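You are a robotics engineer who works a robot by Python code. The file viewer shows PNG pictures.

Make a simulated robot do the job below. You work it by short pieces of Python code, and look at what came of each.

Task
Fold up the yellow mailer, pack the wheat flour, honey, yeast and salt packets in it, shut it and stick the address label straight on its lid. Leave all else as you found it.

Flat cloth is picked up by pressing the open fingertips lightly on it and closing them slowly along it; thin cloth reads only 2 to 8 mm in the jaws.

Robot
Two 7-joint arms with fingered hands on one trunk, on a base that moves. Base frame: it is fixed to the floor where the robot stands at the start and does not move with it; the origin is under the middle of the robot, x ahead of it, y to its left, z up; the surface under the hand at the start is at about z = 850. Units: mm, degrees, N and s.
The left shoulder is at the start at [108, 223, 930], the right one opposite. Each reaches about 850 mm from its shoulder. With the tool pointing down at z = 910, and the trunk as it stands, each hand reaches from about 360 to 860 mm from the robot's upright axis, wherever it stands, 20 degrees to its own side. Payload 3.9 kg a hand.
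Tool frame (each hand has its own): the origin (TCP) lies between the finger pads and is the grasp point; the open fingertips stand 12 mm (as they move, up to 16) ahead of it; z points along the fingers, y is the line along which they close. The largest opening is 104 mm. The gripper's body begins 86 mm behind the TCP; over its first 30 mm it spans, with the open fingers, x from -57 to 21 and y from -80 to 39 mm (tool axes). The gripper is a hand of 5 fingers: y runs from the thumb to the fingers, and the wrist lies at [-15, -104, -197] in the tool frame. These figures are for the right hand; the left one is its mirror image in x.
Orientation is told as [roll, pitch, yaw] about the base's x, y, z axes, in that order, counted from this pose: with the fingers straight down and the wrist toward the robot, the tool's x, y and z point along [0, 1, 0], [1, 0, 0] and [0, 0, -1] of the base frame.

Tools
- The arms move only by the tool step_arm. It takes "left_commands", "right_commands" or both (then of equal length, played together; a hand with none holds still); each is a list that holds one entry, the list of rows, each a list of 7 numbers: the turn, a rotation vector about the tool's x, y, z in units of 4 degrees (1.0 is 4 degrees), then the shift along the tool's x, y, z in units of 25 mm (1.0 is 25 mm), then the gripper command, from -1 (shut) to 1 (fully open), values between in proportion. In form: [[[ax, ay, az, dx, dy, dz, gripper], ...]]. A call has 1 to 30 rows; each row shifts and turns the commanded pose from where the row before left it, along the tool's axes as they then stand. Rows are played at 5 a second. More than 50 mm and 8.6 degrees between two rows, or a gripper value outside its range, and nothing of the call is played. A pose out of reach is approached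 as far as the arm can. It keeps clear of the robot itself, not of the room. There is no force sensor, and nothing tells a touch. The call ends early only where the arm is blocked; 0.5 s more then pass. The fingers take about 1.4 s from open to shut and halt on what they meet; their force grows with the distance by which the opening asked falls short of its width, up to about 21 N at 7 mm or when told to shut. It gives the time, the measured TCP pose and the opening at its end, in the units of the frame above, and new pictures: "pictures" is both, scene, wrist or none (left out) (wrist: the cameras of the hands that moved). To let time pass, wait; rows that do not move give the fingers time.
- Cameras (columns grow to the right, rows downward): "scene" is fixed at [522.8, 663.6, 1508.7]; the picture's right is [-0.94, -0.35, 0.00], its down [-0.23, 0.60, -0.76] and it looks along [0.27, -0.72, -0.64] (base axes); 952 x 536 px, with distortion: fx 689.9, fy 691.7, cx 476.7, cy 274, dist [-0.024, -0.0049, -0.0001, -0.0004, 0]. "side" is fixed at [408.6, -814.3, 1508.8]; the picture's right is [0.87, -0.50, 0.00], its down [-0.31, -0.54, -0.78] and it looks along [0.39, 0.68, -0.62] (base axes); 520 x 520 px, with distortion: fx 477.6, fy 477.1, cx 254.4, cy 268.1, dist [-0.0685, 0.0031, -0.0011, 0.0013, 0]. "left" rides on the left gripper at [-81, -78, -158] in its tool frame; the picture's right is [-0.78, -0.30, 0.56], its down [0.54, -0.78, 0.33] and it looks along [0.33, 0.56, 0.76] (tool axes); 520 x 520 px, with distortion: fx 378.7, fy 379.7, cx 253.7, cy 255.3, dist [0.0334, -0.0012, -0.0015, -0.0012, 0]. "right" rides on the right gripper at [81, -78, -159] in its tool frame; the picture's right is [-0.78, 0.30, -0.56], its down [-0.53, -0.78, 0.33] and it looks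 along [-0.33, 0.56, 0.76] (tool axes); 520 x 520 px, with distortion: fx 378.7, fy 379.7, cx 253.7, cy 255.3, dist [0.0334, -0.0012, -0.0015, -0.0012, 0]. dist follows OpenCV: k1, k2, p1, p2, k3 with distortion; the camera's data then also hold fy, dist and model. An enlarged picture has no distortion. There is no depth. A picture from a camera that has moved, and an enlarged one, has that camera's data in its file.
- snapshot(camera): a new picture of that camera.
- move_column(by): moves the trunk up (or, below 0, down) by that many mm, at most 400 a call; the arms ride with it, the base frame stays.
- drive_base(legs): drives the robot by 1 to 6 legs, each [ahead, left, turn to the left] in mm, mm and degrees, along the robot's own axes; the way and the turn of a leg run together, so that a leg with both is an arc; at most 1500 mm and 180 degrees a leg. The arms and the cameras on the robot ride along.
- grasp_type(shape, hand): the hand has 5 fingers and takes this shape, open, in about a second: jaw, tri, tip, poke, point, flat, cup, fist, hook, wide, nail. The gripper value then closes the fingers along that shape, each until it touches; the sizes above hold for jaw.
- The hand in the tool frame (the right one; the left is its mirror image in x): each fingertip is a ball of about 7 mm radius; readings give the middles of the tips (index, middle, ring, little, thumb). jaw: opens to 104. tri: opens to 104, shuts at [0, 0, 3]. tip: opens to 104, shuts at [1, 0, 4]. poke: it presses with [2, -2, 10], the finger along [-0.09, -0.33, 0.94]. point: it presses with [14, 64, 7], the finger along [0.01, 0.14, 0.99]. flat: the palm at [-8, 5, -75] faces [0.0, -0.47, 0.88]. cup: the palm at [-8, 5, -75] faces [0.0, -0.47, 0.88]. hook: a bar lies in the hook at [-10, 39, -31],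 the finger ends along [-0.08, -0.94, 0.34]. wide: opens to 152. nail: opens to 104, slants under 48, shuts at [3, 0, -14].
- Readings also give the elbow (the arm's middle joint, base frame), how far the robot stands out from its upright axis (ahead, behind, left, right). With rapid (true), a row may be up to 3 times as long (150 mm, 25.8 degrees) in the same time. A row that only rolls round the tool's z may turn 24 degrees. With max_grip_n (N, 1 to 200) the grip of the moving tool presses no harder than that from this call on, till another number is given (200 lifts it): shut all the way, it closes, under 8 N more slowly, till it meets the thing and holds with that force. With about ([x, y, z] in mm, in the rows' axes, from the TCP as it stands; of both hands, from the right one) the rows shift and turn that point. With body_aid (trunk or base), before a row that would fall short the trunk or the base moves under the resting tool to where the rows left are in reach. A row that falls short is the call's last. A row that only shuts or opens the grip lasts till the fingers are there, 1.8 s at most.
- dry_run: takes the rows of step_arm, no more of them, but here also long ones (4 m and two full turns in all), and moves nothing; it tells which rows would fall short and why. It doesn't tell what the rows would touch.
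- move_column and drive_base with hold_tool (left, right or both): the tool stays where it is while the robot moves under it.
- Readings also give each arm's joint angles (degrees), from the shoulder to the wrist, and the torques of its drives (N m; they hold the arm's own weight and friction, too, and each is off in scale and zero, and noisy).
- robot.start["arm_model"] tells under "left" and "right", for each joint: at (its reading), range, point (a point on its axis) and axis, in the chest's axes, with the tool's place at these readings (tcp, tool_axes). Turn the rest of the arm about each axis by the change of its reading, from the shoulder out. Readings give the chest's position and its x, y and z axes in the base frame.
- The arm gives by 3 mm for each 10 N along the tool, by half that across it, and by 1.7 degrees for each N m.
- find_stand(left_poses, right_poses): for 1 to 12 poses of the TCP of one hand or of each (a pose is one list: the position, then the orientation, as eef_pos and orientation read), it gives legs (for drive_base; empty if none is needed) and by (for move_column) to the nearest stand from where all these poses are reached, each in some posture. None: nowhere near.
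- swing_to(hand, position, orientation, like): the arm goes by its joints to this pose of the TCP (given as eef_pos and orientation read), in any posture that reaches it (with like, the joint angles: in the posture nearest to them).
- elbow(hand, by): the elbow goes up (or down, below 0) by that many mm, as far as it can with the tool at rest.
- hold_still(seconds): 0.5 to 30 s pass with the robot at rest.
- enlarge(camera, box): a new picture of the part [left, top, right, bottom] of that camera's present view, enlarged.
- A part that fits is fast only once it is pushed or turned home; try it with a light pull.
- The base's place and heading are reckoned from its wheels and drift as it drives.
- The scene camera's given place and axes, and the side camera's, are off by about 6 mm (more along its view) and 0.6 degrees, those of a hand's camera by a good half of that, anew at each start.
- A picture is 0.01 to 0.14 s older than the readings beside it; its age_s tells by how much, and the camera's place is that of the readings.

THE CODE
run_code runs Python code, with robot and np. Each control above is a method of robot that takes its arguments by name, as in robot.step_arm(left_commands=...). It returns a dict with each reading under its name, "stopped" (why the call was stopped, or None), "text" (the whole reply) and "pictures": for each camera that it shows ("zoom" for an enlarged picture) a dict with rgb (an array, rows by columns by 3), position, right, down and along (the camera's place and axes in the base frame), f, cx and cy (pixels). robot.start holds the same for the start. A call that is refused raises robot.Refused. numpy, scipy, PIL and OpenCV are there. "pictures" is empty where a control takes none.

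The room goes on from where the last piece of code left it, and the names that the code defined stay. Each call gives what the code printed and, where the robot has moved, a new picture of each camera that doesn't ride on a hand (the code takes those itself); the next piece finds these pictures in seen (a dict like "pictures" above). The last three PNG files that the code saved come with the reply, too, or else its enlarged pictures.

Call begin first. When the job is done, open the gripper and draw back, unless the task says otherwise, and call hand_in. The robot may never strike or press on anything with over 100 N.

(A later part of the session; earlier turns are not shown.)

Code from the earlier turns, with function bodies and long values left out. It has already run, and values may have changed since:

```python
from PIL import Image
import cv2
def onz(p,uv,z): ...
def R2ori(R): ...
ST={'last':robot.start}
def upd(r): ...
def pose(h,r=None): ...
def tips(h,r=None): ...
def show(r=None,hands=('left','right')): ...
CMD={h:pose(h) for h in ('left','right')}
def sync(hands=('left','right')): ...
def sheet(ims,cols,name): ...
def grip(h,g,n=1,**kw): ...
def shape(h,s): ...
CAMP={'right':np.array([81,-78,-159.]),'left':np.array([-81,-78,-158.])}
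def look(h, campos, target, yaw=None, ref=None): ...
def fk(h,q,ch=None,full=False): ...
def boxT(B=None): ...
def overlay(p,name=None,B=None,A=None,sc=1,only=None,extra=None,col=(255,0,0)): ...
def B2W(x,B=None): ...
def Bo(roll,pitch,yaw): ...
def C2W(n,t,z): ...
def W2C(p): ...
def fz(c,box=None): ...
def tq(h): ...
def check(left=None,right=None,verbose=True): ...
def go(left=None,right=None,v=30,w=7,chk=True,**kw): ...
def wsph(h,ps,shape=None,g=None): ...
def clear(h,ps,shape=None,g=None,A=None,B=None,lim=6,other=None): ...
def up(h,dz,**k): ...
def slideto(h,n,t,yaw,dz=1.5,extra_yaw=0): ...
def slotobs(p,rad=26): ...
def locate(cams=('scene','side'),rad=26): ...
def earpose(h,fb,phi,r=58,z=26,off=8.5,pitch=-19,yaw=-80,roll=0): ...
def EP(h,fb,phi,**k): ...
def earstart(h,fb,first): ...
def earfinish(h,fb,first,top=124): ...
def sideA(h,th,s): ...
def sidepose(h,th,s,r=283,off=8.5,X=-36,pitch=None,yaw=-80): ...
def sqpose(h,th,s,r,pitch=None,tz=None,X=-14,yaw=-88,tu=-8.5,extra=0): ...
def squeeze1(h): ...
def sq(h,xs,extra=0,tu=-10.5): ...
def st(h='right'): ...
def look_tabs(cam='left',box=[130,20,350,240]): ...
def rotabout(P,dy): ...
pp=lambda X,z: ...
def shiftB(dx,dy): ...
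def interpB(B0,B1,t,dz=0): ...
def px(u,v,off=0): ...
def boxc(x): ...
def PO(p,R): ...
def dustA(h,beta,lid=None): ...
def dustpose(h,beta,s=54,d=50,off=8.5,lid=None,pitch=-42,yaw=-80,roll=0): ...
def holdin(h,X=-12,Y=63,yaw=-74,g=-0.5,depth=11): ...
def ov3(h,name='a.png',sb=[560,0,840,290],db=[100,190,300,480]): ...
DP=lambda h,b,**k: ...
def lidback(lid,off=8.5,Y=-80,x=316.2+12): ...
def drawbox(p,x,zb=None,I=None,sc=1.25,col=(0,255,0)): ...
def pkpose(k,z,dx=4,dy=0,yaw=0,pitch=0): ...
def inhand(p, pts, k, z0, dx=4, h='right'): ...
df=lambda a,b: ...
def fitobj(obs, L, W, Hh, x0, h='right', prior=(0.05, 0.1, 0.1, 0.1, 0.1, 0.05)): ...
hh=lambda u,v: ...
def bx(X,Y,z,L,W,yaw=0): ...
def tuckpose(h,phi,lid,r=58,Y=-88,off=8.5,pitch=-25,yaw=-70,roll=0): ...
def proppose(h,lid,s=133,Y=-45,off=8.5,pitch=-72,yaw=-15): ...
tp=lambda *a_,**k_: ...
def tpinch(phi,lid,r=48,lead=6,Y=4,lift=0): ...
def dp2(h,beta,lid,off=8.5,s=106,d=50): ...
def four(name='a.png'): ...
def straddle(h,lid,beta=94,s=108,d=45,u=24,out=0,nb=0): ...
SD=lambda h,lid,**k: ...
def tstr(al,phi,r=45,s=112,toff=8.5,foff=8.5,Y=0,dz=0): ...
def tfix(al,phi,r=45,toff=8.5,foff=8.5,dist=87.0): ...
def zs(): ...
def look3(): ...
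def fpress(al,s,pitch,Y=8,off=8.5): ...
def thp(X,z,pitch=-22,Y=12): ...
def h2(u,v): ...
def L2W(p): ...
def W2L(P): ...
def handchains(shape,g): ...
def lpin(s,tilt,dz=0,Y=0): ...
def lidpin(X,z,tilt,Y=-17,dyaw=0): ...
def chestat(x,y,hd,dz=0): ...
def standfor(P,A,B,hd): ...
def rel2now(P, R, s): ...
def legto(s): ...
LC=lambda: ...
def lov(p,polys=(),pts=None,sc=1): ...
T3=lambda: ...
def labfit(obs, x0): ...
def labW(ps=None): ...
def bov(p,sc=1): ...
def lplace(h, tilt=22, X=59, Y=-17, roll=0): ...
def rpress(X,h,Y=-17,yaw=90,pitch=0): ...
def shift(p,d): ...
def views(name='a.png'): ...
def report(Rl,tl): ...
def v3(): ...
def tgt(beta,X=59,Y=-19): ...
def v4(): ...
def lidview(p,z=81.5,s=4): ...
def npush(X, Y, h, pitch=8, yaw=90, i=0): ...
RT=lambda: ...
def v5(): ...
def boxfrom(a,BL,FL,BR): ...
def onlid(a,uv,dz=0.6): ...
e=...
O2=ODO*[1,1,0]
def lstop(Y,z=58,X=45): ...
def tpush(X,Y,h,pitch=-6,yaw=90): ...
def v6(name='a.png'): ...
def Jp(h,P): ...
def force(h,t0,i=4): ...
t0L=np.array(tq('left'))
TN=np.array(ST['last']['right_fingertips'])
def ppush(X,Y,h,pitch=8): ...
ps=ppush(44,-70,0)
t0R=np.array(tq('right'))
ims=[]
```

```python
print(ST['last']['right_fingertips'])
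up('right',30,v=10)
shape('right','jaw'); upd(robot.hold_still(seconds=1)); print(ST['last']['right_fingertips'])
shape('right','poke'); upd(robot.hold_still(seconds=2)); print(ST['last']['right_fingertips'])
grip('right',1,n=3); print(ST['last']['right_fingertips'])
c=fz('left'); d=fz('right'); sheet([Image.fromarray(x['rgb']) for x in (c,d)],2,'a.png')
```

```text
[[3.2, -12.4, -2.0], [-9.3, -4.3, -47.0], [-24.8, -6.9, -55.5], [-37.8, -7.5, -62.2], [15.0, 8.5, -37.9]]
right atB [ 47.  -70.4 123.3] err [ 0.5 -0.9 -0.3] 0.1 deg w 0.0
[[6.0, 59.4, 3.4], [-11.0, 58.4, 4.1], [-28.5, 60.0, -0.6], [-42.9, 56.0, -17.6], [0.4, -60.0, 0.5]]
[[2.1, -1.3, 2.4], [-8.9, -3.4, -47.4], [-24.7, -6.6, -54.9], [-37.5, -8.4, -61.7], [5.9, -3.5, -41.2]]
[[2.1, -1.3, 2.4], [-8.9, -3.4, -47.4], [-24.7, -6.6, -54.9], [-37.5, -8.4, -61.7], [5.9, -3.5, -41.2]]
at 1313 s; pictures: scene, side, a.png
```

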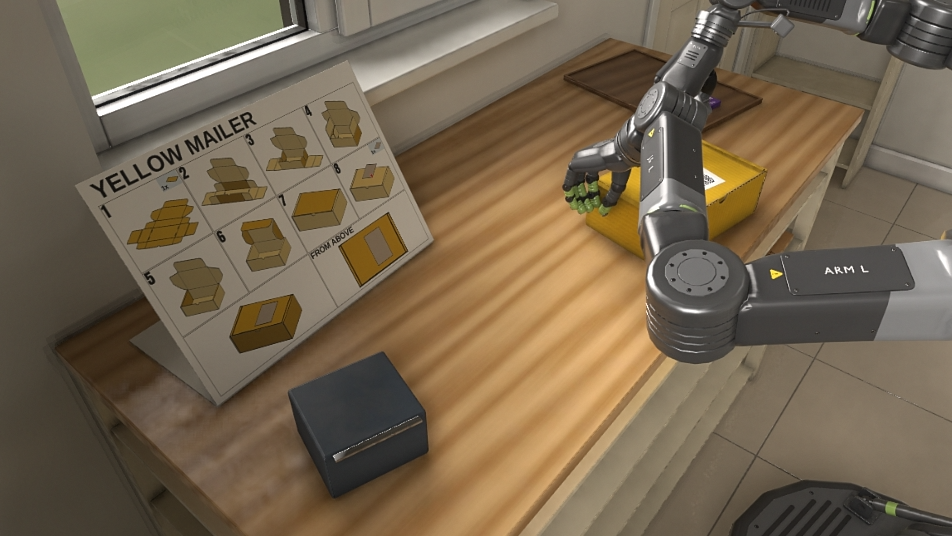

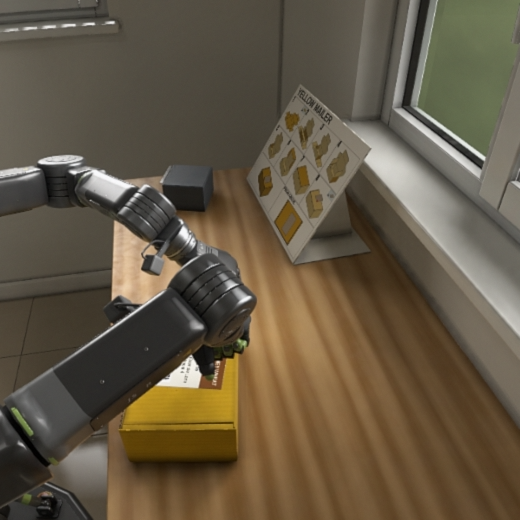

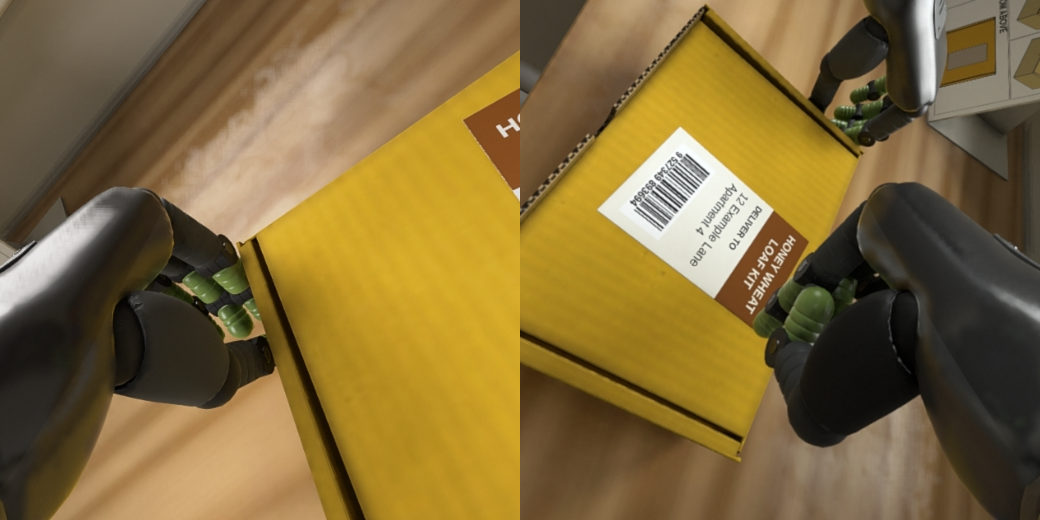

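```python
TN=np.array(ST['last']['right_fingertips'])
go(right=[ppush(44,-72,20),ppush(44,-72,5)],v=6,w=3); t0R=np.array(tq('right'))
for h_ in (1,-1,-3):
    go(right=ppush(44,-72,h_),v=1.2,tol=20); print(h_,RT()[0].round(1).tolist(),force('right',t0R,0))
ims=[]
for Y in (-64,-61,-58,-55):
    go(right=ppush(44,Y,-3),v=1,tol=20); F=force('right',t0R,0); print(Y,RT()[0].round(1).tolist(),'F',F,force('left',t0L,0))
    ims.append(Image.fromarray(fz('right',[150,220,350,420])['rgb']))
    if abs(F[1])>12: break
sheet(ims,2,'a.png')
```

```text
right atB [ 48.9 -76.4  96.8] err [ 0.2 -1.5  0.3] 0.2 deg w 0.2
right atB [ 48.2 -75.5  93.1] err [-0.6 -0.7  0.6] 0.1 deg w 0.2
1 [43.4, -72.7, 90.9] [-0.5 -0.7  0.3]
right atB [ 48.2 -75.2  93. ] err [-0.5 -0.4  2.5] 0.1 deg w 0.2
-1 [43.8, -72.3, 89.5] [-0.1 -0.5 -4.1]
right atB [ 48.1 -75.1  93. ] err [-0.6 -0.3  4.5] 0.2 deg w 0.2
-3 [43.7, -72.2, 89.5] [-0.2 -0.7 -5.8]
right atB [ 48.3 -69.3  92.4] err [-0.4 -2.5  3.9] 0.3 deg w 0.2
-64 [43.9, -66.5, 88.9] F [ 0.8  2.9 -7.4] [ 1.  -0.9 -0.6]
right atB [ 48.8 -65.5  91.7] err [ 0.  -1.6  3.2] 0.2 deg w 0.2
-61 [44.3, -61.3, 88.4] F [ 0.5  3.2 -7.8] [ 0.1  0.5 -0.1]
right atB [ 49.2 -66.1  92.5] err [ 0.5 -5.3  4. ] 0.3 deg w 0.2
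-58 [44.8, -61.9, 89.2] F [-0.5  4.7 -8.5] [-0.4  0.   0.3]
right atB [ 50.8 -63.4  91.8] err [ 2.1 -5.6  3.3] 0.3 deg w 0.2
-55 [46.1, -60.8, 89.0] F [ 0.4  6.8 -7.5] [-0.4 -1.6  1.2]
at 1323 s; pictures: scene, side, a.png
```

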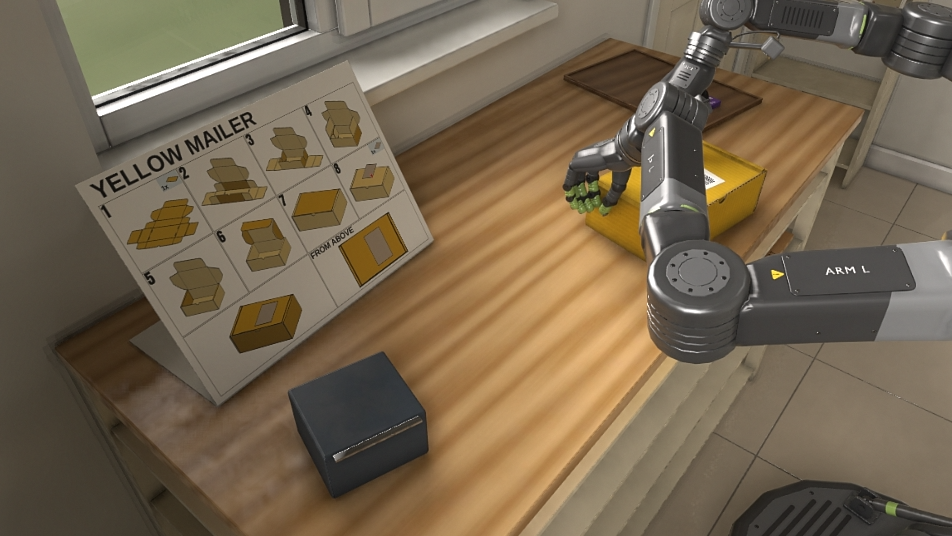

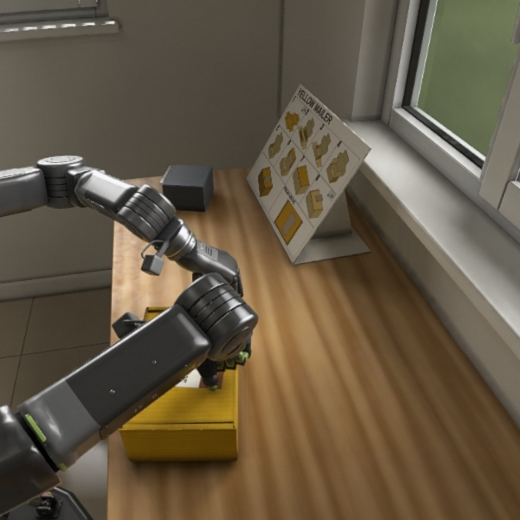

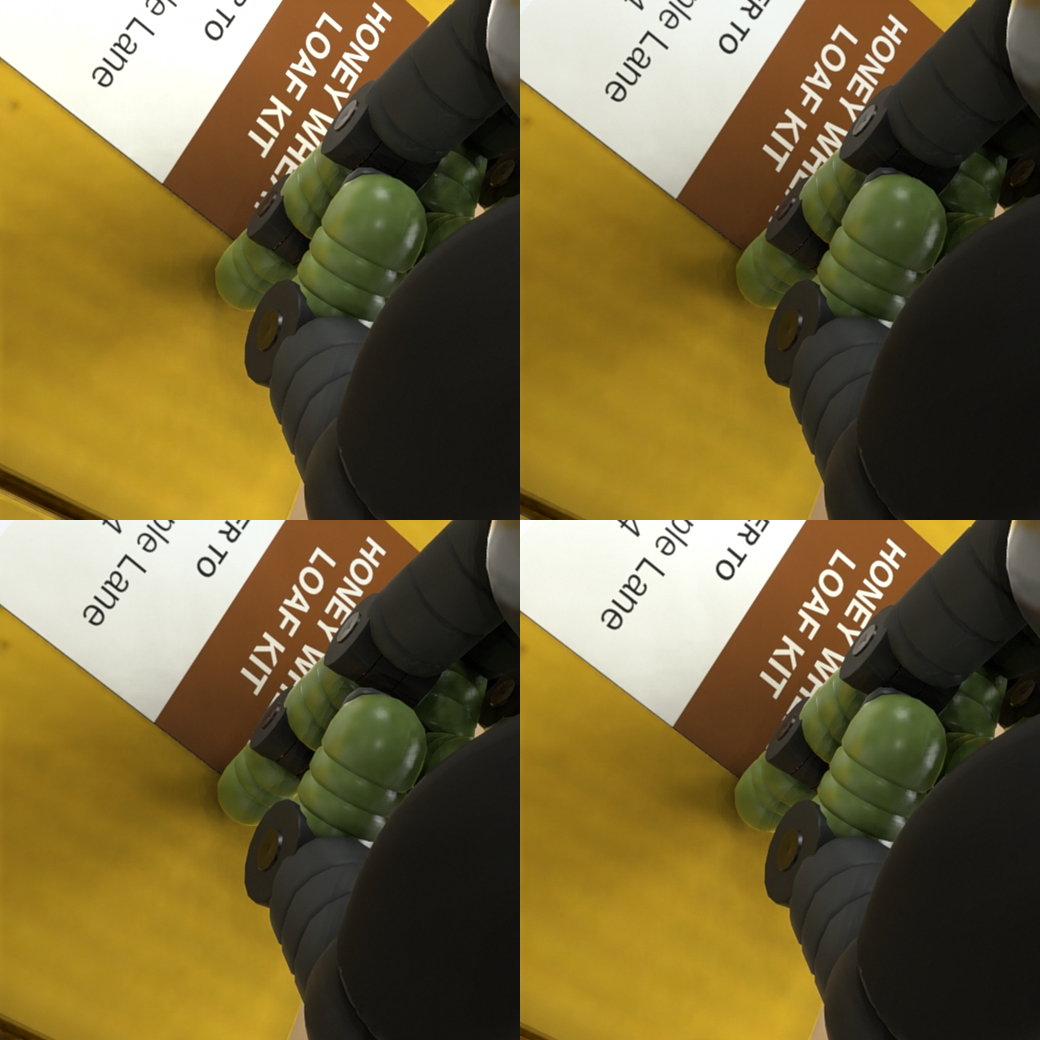

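```python
ims=[]
for Y in (-52,-49,-46,-43,-40,-37):
    go(right=ppush(44,Y,-3),v=1,tol=30); F=force('right',t0R,0); T_=RT()[0]; print(Y,T_.round(1).tolist(),'F',F,force('left',t0L,0))
    ims.append(Image.fromarray(fz('right',[40,60,400,420])['rgb']))
    if abs(F[1])>15 or T_[1]>-50: break
sheet(ims,3,'a.png')
```

```text
right atB [ 49.5 -61.9  91.7] err [ 0.7 -7.1  3.2] 0.6 deg w 0.2
-52 [44.7, -59.3, 88.9] F [ 0.4  9.7 -8.8] [-0.6 -2.7  0.1]
right atB [ 48.5 -55.2  95.2] err [-0.3 -3.4  6.7] 0.3 deg w 0.2
-49 [45.5, -46.8, 90.8] F [  0.1   5.2 -15. ] [ 0.9 -4.  -0.4]
at 1326 s; pictures: scene, side, a.png
```

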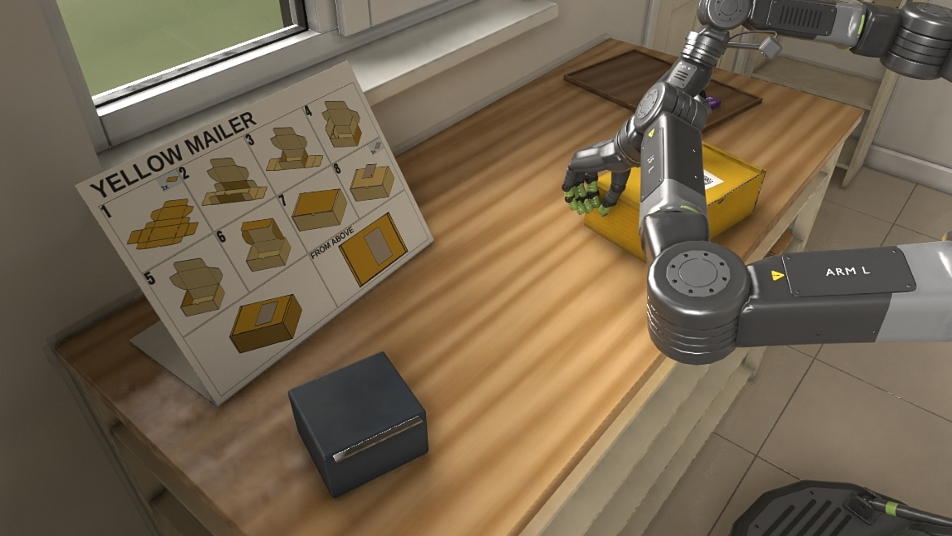

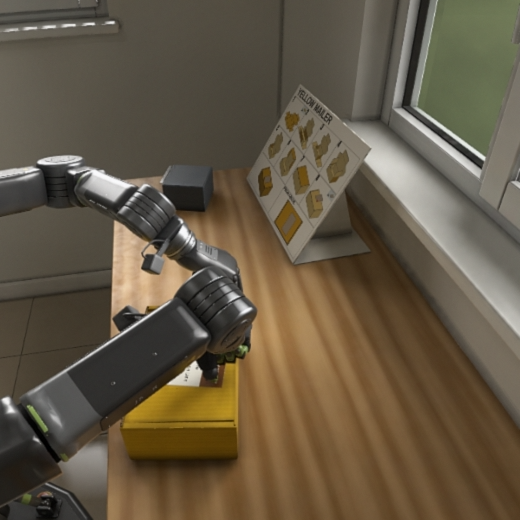

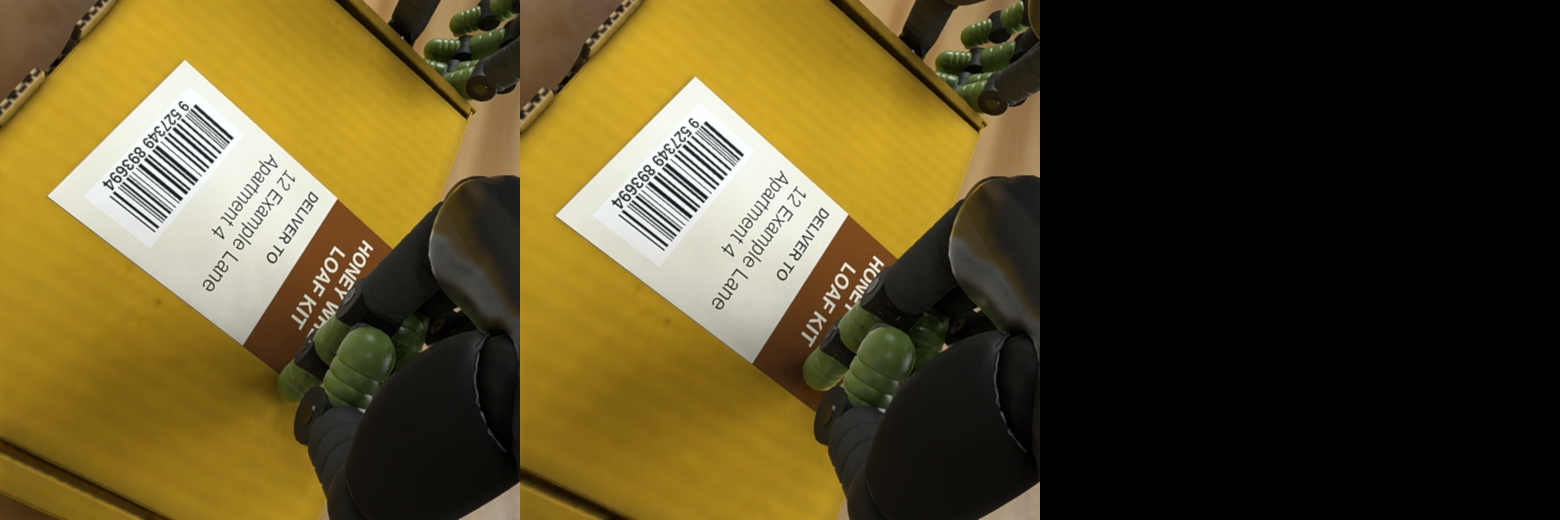

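```python
go(right=[ppush(44,-50,3),ppush(44,-50,25)],v=3,tol=30)
go(left=lstop(165),v=6,tol=20)
go(left=[(B2W([45,180,130]),Bo(0,0,0)),(B2W([-10,260,200]),Bo(0,0,5))],right=ppush(20,-130,90),v=20,w=5)
a=fz('scene',[578,128,778,240]); d=shift(fz('right'),O2)
sheet([overlay(a,only=('lid','front','sideL','sideR','back')),overlay(d,only=('lid','front','sideL','sideR','back'))],2,'a.png')
```

```text
right atB [ 47.7 -54.7 115.3] err [-1.  -1.8 -1.2] 0.2 deg w 0.2
left atB [ 50.4 157.4  59.3] err [2.8 0.3 1.3] 0.2 deg w 2.6
left atB [ -9.1 260.6 203.1] err [0.9 0.6 3.1] 0.2 deg w 2.6
right atB [  25.  -133.7  180.2] err [ 0.3 -0.9 -0.9] 0.1 deg w 0.2
at 1333 s; pictures: scene, side, a.png
```

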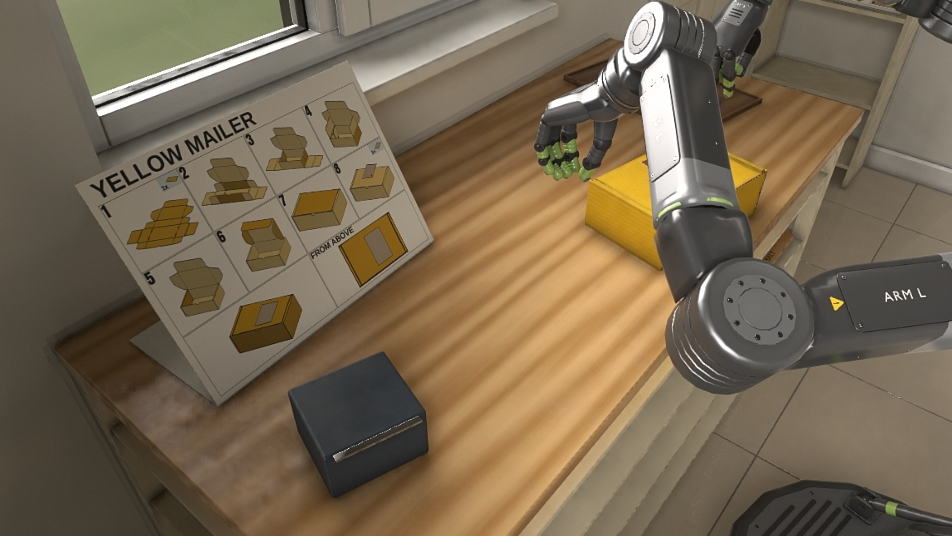

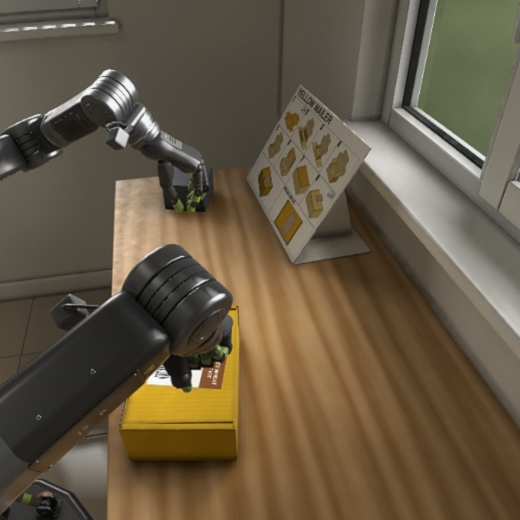

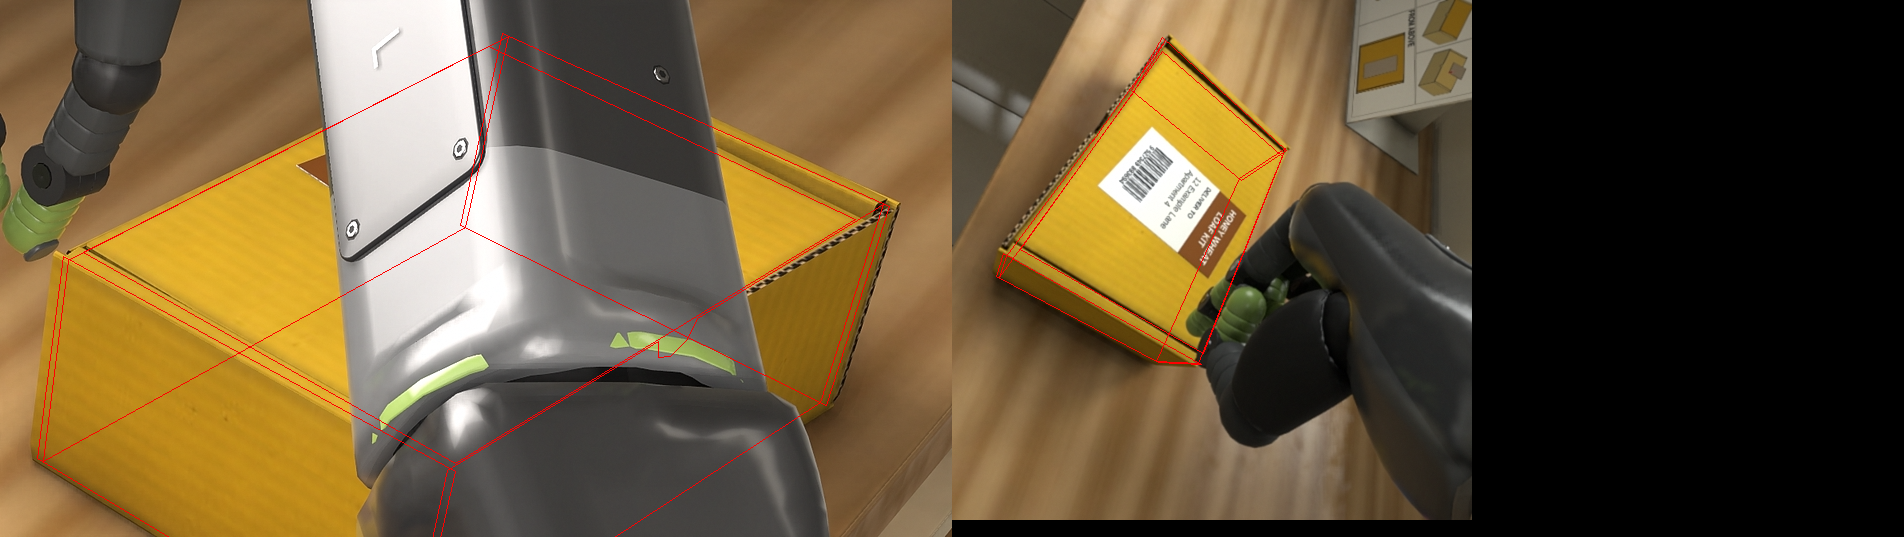

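```python
for X,Y in [(46,-42),(50,3),(5,-14),(-35,14),(-41,-32)]:
    go(right=[ppush(X,Y,16,0),ppush(X,Y,5,0)],v=12,w=3,quiet=True); t0R=np.array(tq('right'))
    for h_ in (0,-1.5,-3,-4.2):
        go(right=ppush(X,Y,h_,0),v=2,tol=20,quiet=True); F=force('right',t0R,0)
        if F[2]<-7: break
    upd(robot.hold_still(seconds=0.7)); print(X,Y,h_,RT()[0].round(1),F)
    go(right=ppush(X,Y,16,0),v=6,tol=20,quiet=True)
go(right=[ppush(-30,-60,80,0),(B2W([-70,-170,220]),Bo(0,0,40))],v=20,w=6)
go(left=(B2W([-50,330,250]),Bo(0,-10,10)),v=20)
b=fz('side',[105,295,265,470]); a=fz('scene',[570,125,790,280]); c=fz('left'); d=fz('right')
sheet([Image.fromarray(x['rgb']) for x in (a,b,c,d)],2,'a.png')
```

```text
46 -42 -3 [ 45.7 -42.2  91.2] [ 0.5 -1.5 -8.5]
50 3 -3 [50.4  2.1 89.5] [  1.4   1.1 -10.8]
5 -14 -3 [  4.1 -14.7  89.2] [-0.6 -1.  -8.3]
-35 14 -3 [-36.3  11.   86.2] [  1.3   0.2 -10.9]
-41 -32 -3 [-40.6 -32.8  87.6] [-1.5  0.4 -8.9]
right atB [ -70.1 -170.2  217.6] err [-0.1 -0.2 -2.4] 0.2 deg w 0.2
left atB [-49.2 331.4 251. ] err [0.8 1.4 1. ] 0.2 deg w 2.6
at 1366 s; pictures: scene, side, a.png
```

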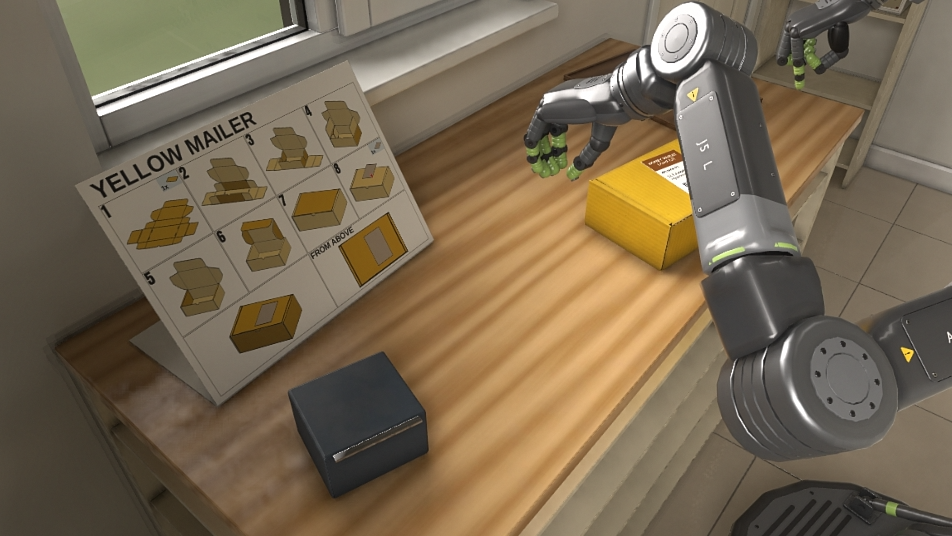

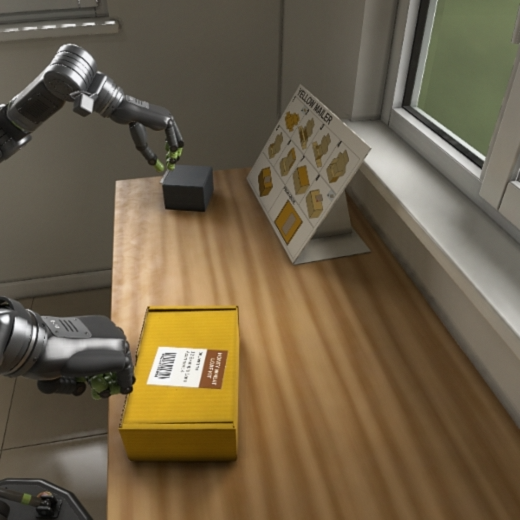

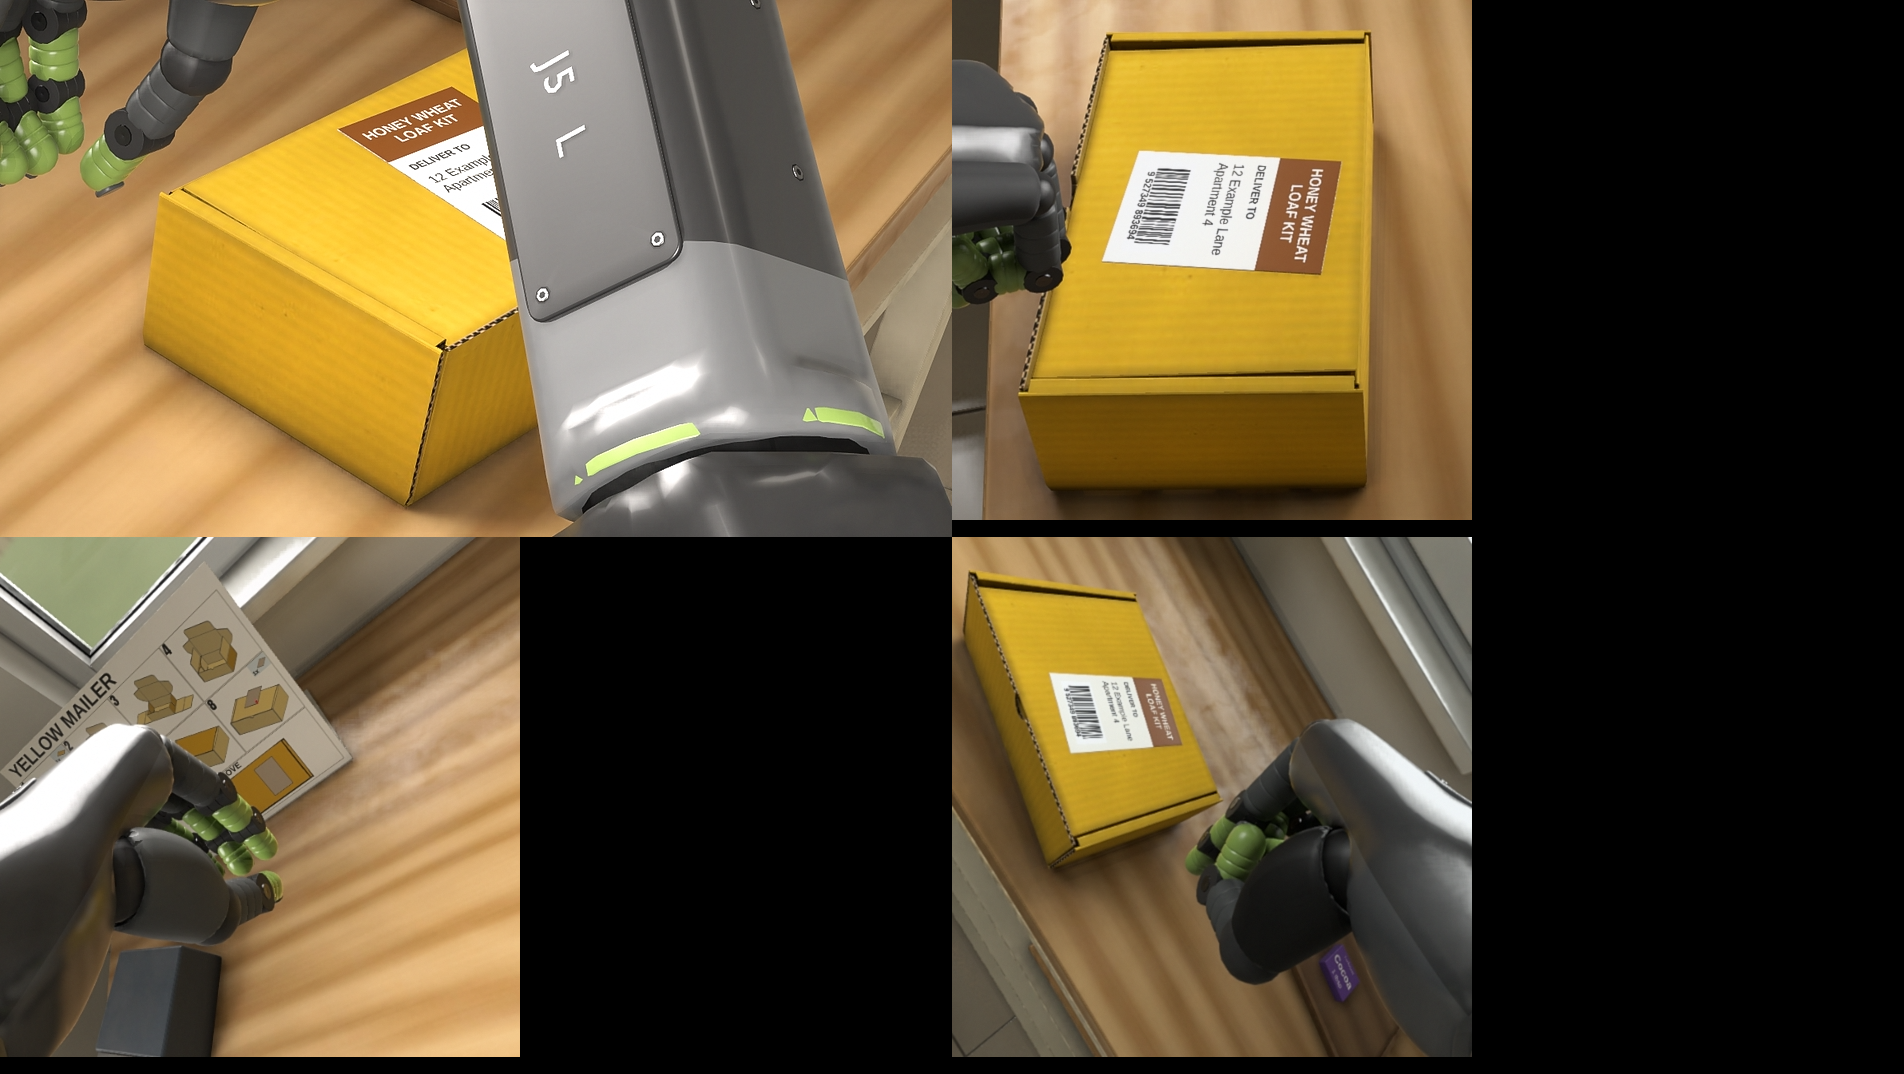

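```python
shape('right','jaw'); shape('left','jaw')
r=upd(robot.drive_base(legs=[[-190,0,0]])); sync(); show()
s1=fz('side',[105,295,265,470])
upd(robot.hold_still(seconds=15))
s2=fz('side',[105,295,265,470]); print('change over 15 s',np.abs(cv2.GaussianBlur(s1['rgb'].astype(np.float32),(0,0),2)-cv2.GaussianBlur(s2['rgb'].astype(np.float32),(0,0),2)).max())
st=robot.start['pictures']; sc=fz('scene'); sd=fz('side')
sheet([Image.fromarray(np.asarray(x['rgb']).astype(np.uint8)) for x in (st['scene'],st['side'],sc,sd)],2,'a.png')
a=fz('scene',[578,128,778,240]); a2=fz('scene',[570,125,790,280]); d=fz('right')
sheet([Image.fromarray(x['rgb']) for x in (a2,s2,a,d)],2,'b.png'); lidview(a,80.5,4).save('c.png')
```

```text
t 1369.8 stopped: None base [-114.9, -62.1, -29.0] chest [-120.8, -58.4, 1119.3]
  left [506.2, 73.2, 1105.7] [-0.1, -10.1, -18.1] w 98.8 jaw q [93.6, 78.4, -56.1, 110.0, 70.1, -84.5, 38.4] elb [246.6, 354.6, 1124.1]
  right [249.1, -359.1, 1071.5] [-0.1, 0.0, 11.7] w 103.0 jaw q [119.1, 42.8, -91.3, 109.6, 94.1, -65.4, 30.0] elb [-96.4, -569.0, 1220.3]
change over 15 s 2.251213
at 1385 s; pictures: scene, side, a.png, b.png, c.png
```

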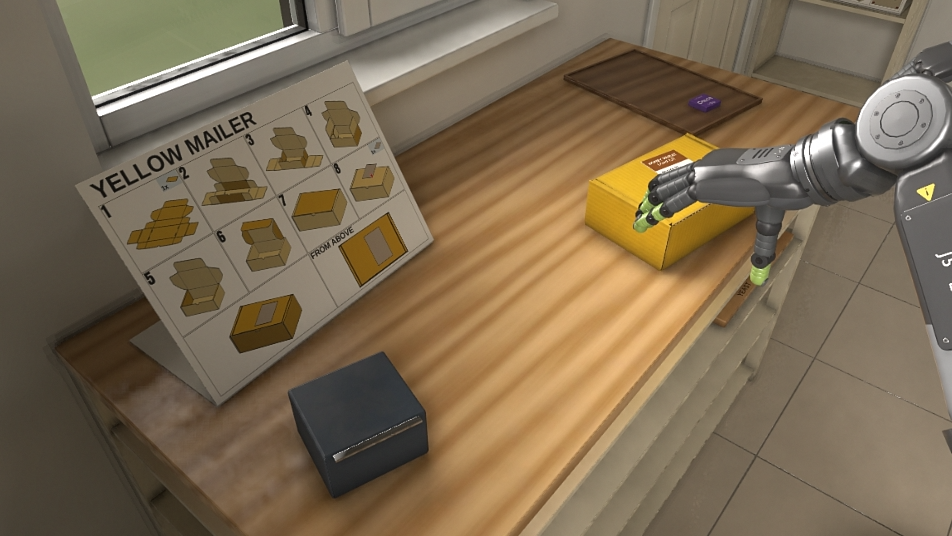

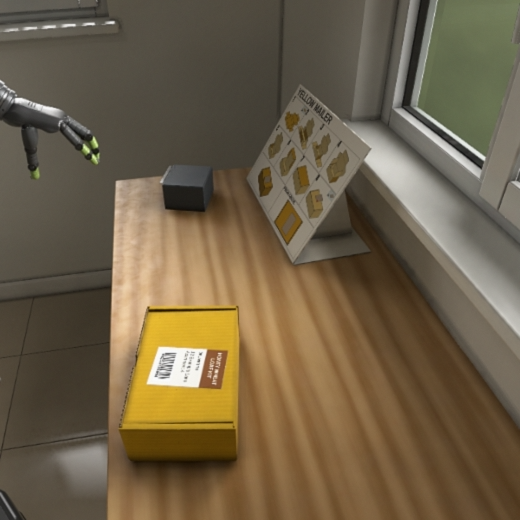

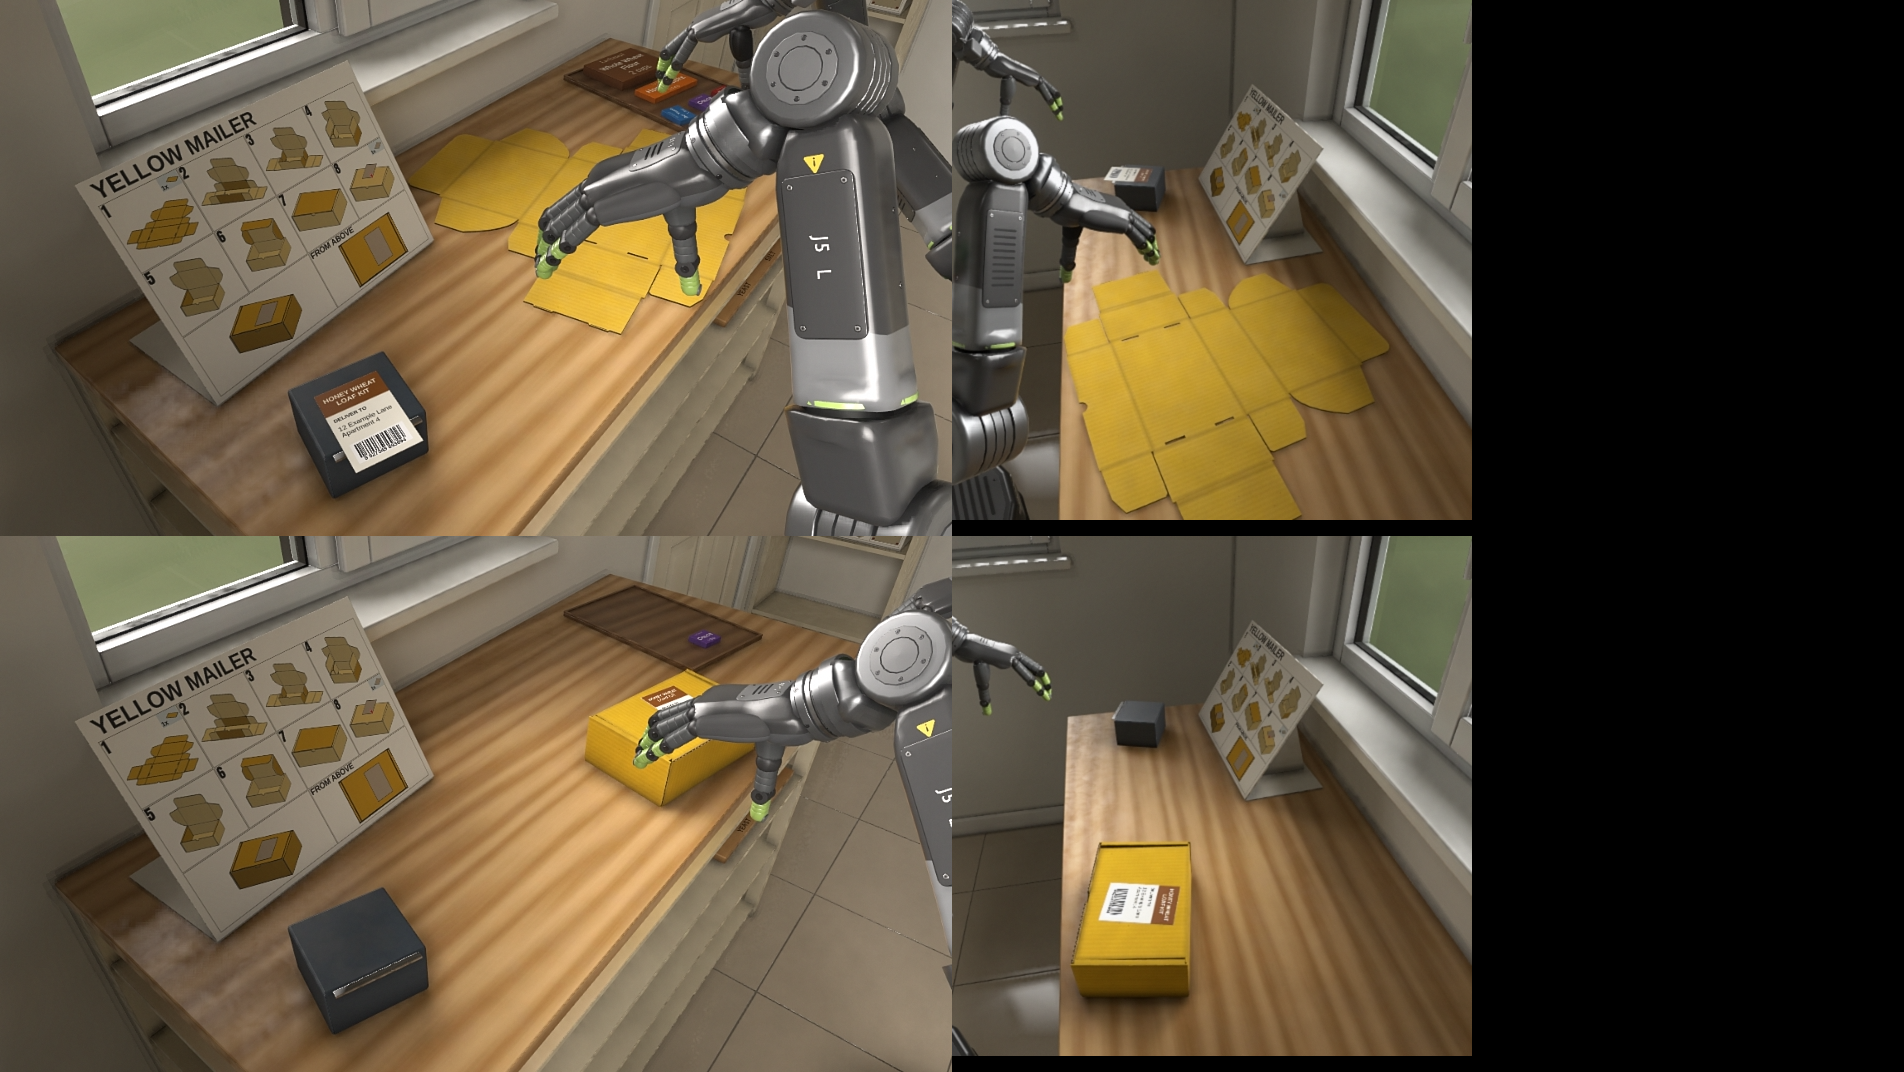

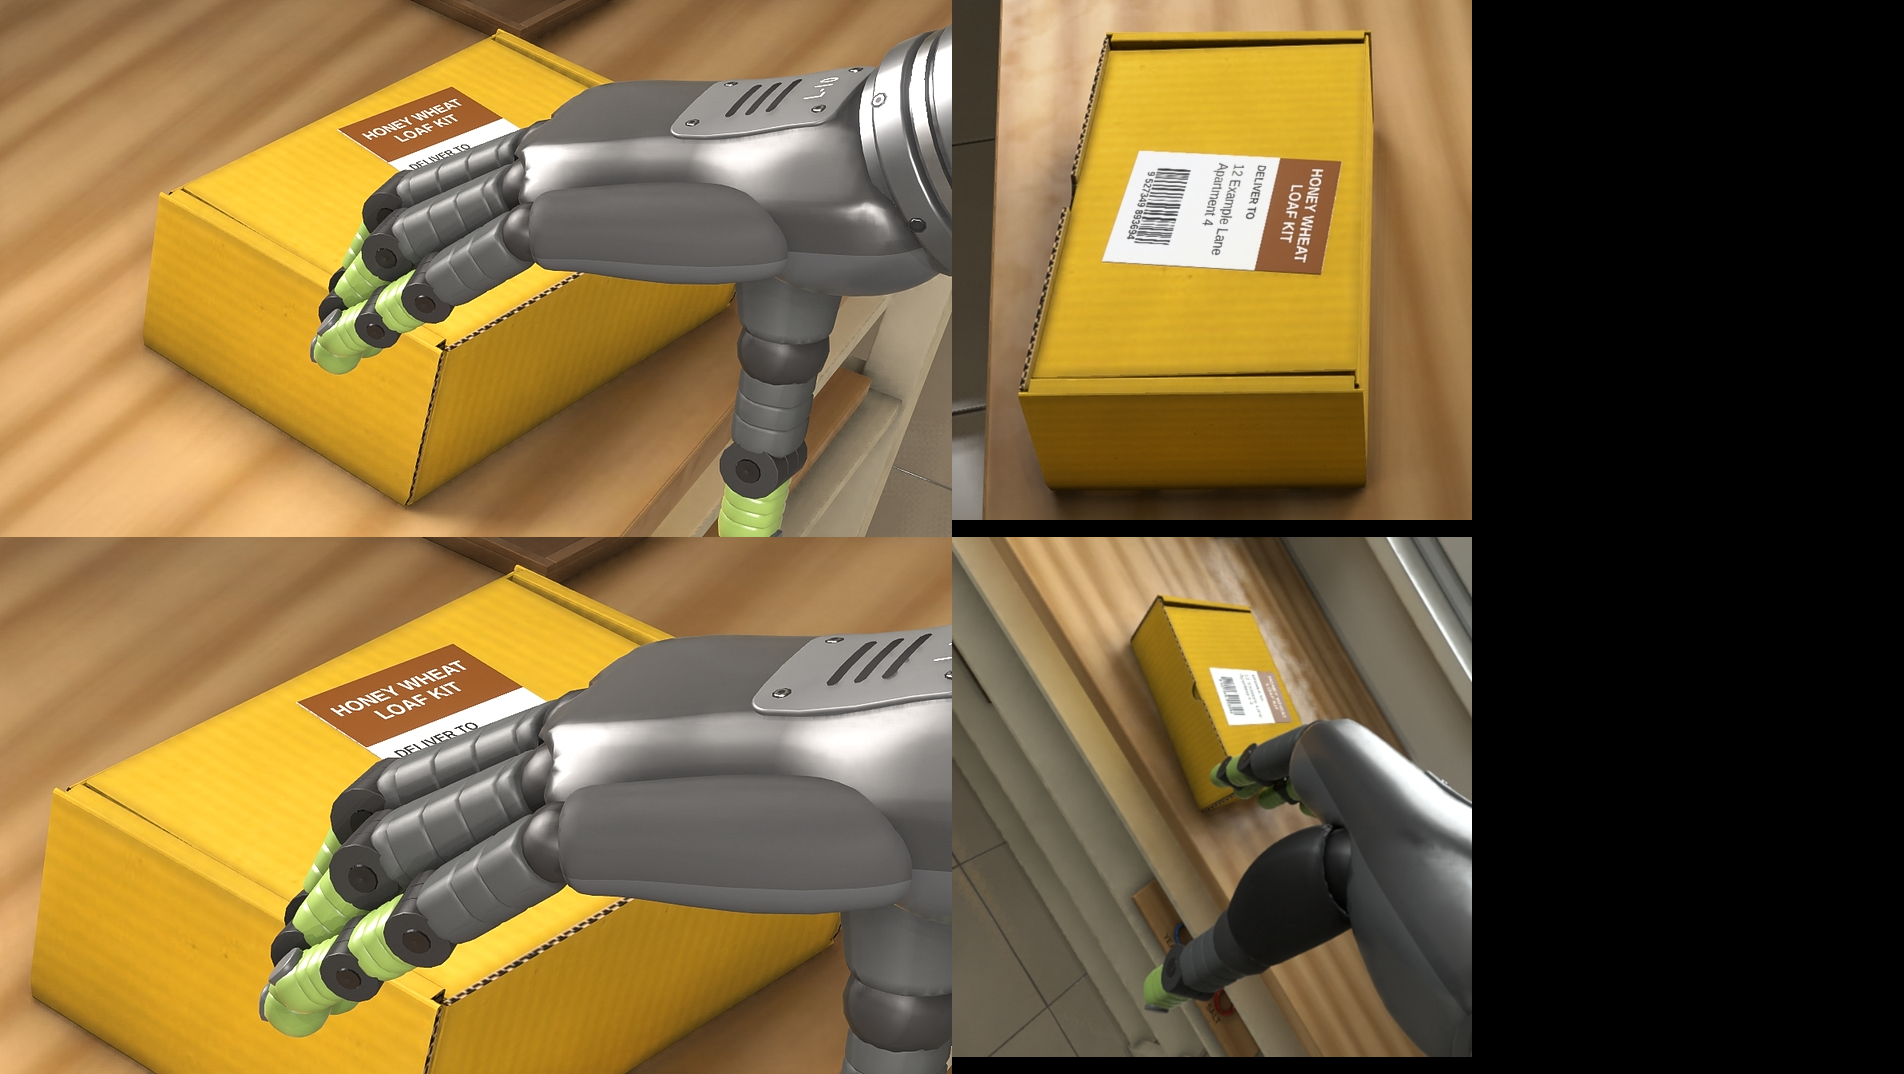

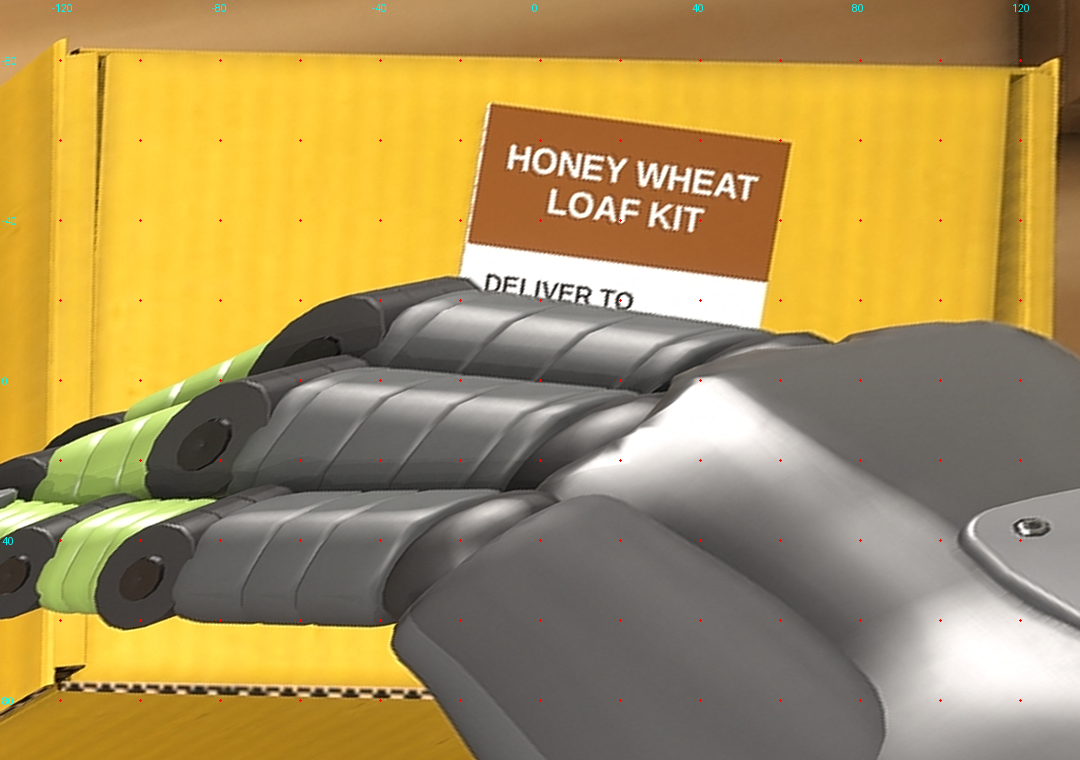

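```python
d=fz('right'); X=onz(d,(245,440),700); print(W2C(X))
cam=C2W([150,-260,900]); ps=look('right',cam,C2W([560,-130,690])+[0,0,0],ref=pose('right')[1]); print(W2C(ps[0]),R2ori(ps[1]))
ps=look('right',C2W([190,-260,930]),C2W([560,-330,640]),ref=pose('right')[1]); print(W2C(ps[0]),R2ori(ps[1]),clear('right',ps,lim=80),check(right=ps))
e=fz('right',[150,320,330,500]); f_=fz('left'); sheet([Image.fromarray(x['rgb']) for x in (e,f_)],2,'a.png')
```

```text
[ 483.9 -470.   700. ]
Traceback (most recent call last):
  File "code248", line 2, in <module>
    cam=C2W([150,-260,900]); ps=look('right',cam,C2W([560,-130,690])+[0,0,0],ref=pose('right')[1]); print(W2C(ps[0]),R2ori(ps[1]))
TypeError: C2W() missing 2 required positional arguments: 't' and 'z'
at 1385 s; pictures: none, as the robot has not moved
```

```python
p,R=pose('right'); cp=p+R@CAMP['right']; print(W2C(cp),W2C(p))
ps=look('right',cp+[0,0,-120],C2W(560,-700,640),ref=R); print(W2C(ps[0]),R2ori(ps[1]),clear('right',ps,lim=80))
if W2C(ps[0])[0]<400 and check(right=ps):
    home=CMD['right']; go(right=ps,v=20,w=5); e=fz('right'); Image.fromarray(e['rgb']).resize((1040,1040),Image.BICUBIC).save('a.png')
```

```text
[ 240.6 -233.2 1230. ] [ 348.1 -265.8 1070.9]
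[ 295.5 -376.1  989.7] [-26.7  12.7 -16.8] []
right atB [-293.7 -284.6  136.2] err [ 0.4  1.1 -0.2] 0.4 deg w 103.0
at 1387 s; pictures: scene, side, a.png
```

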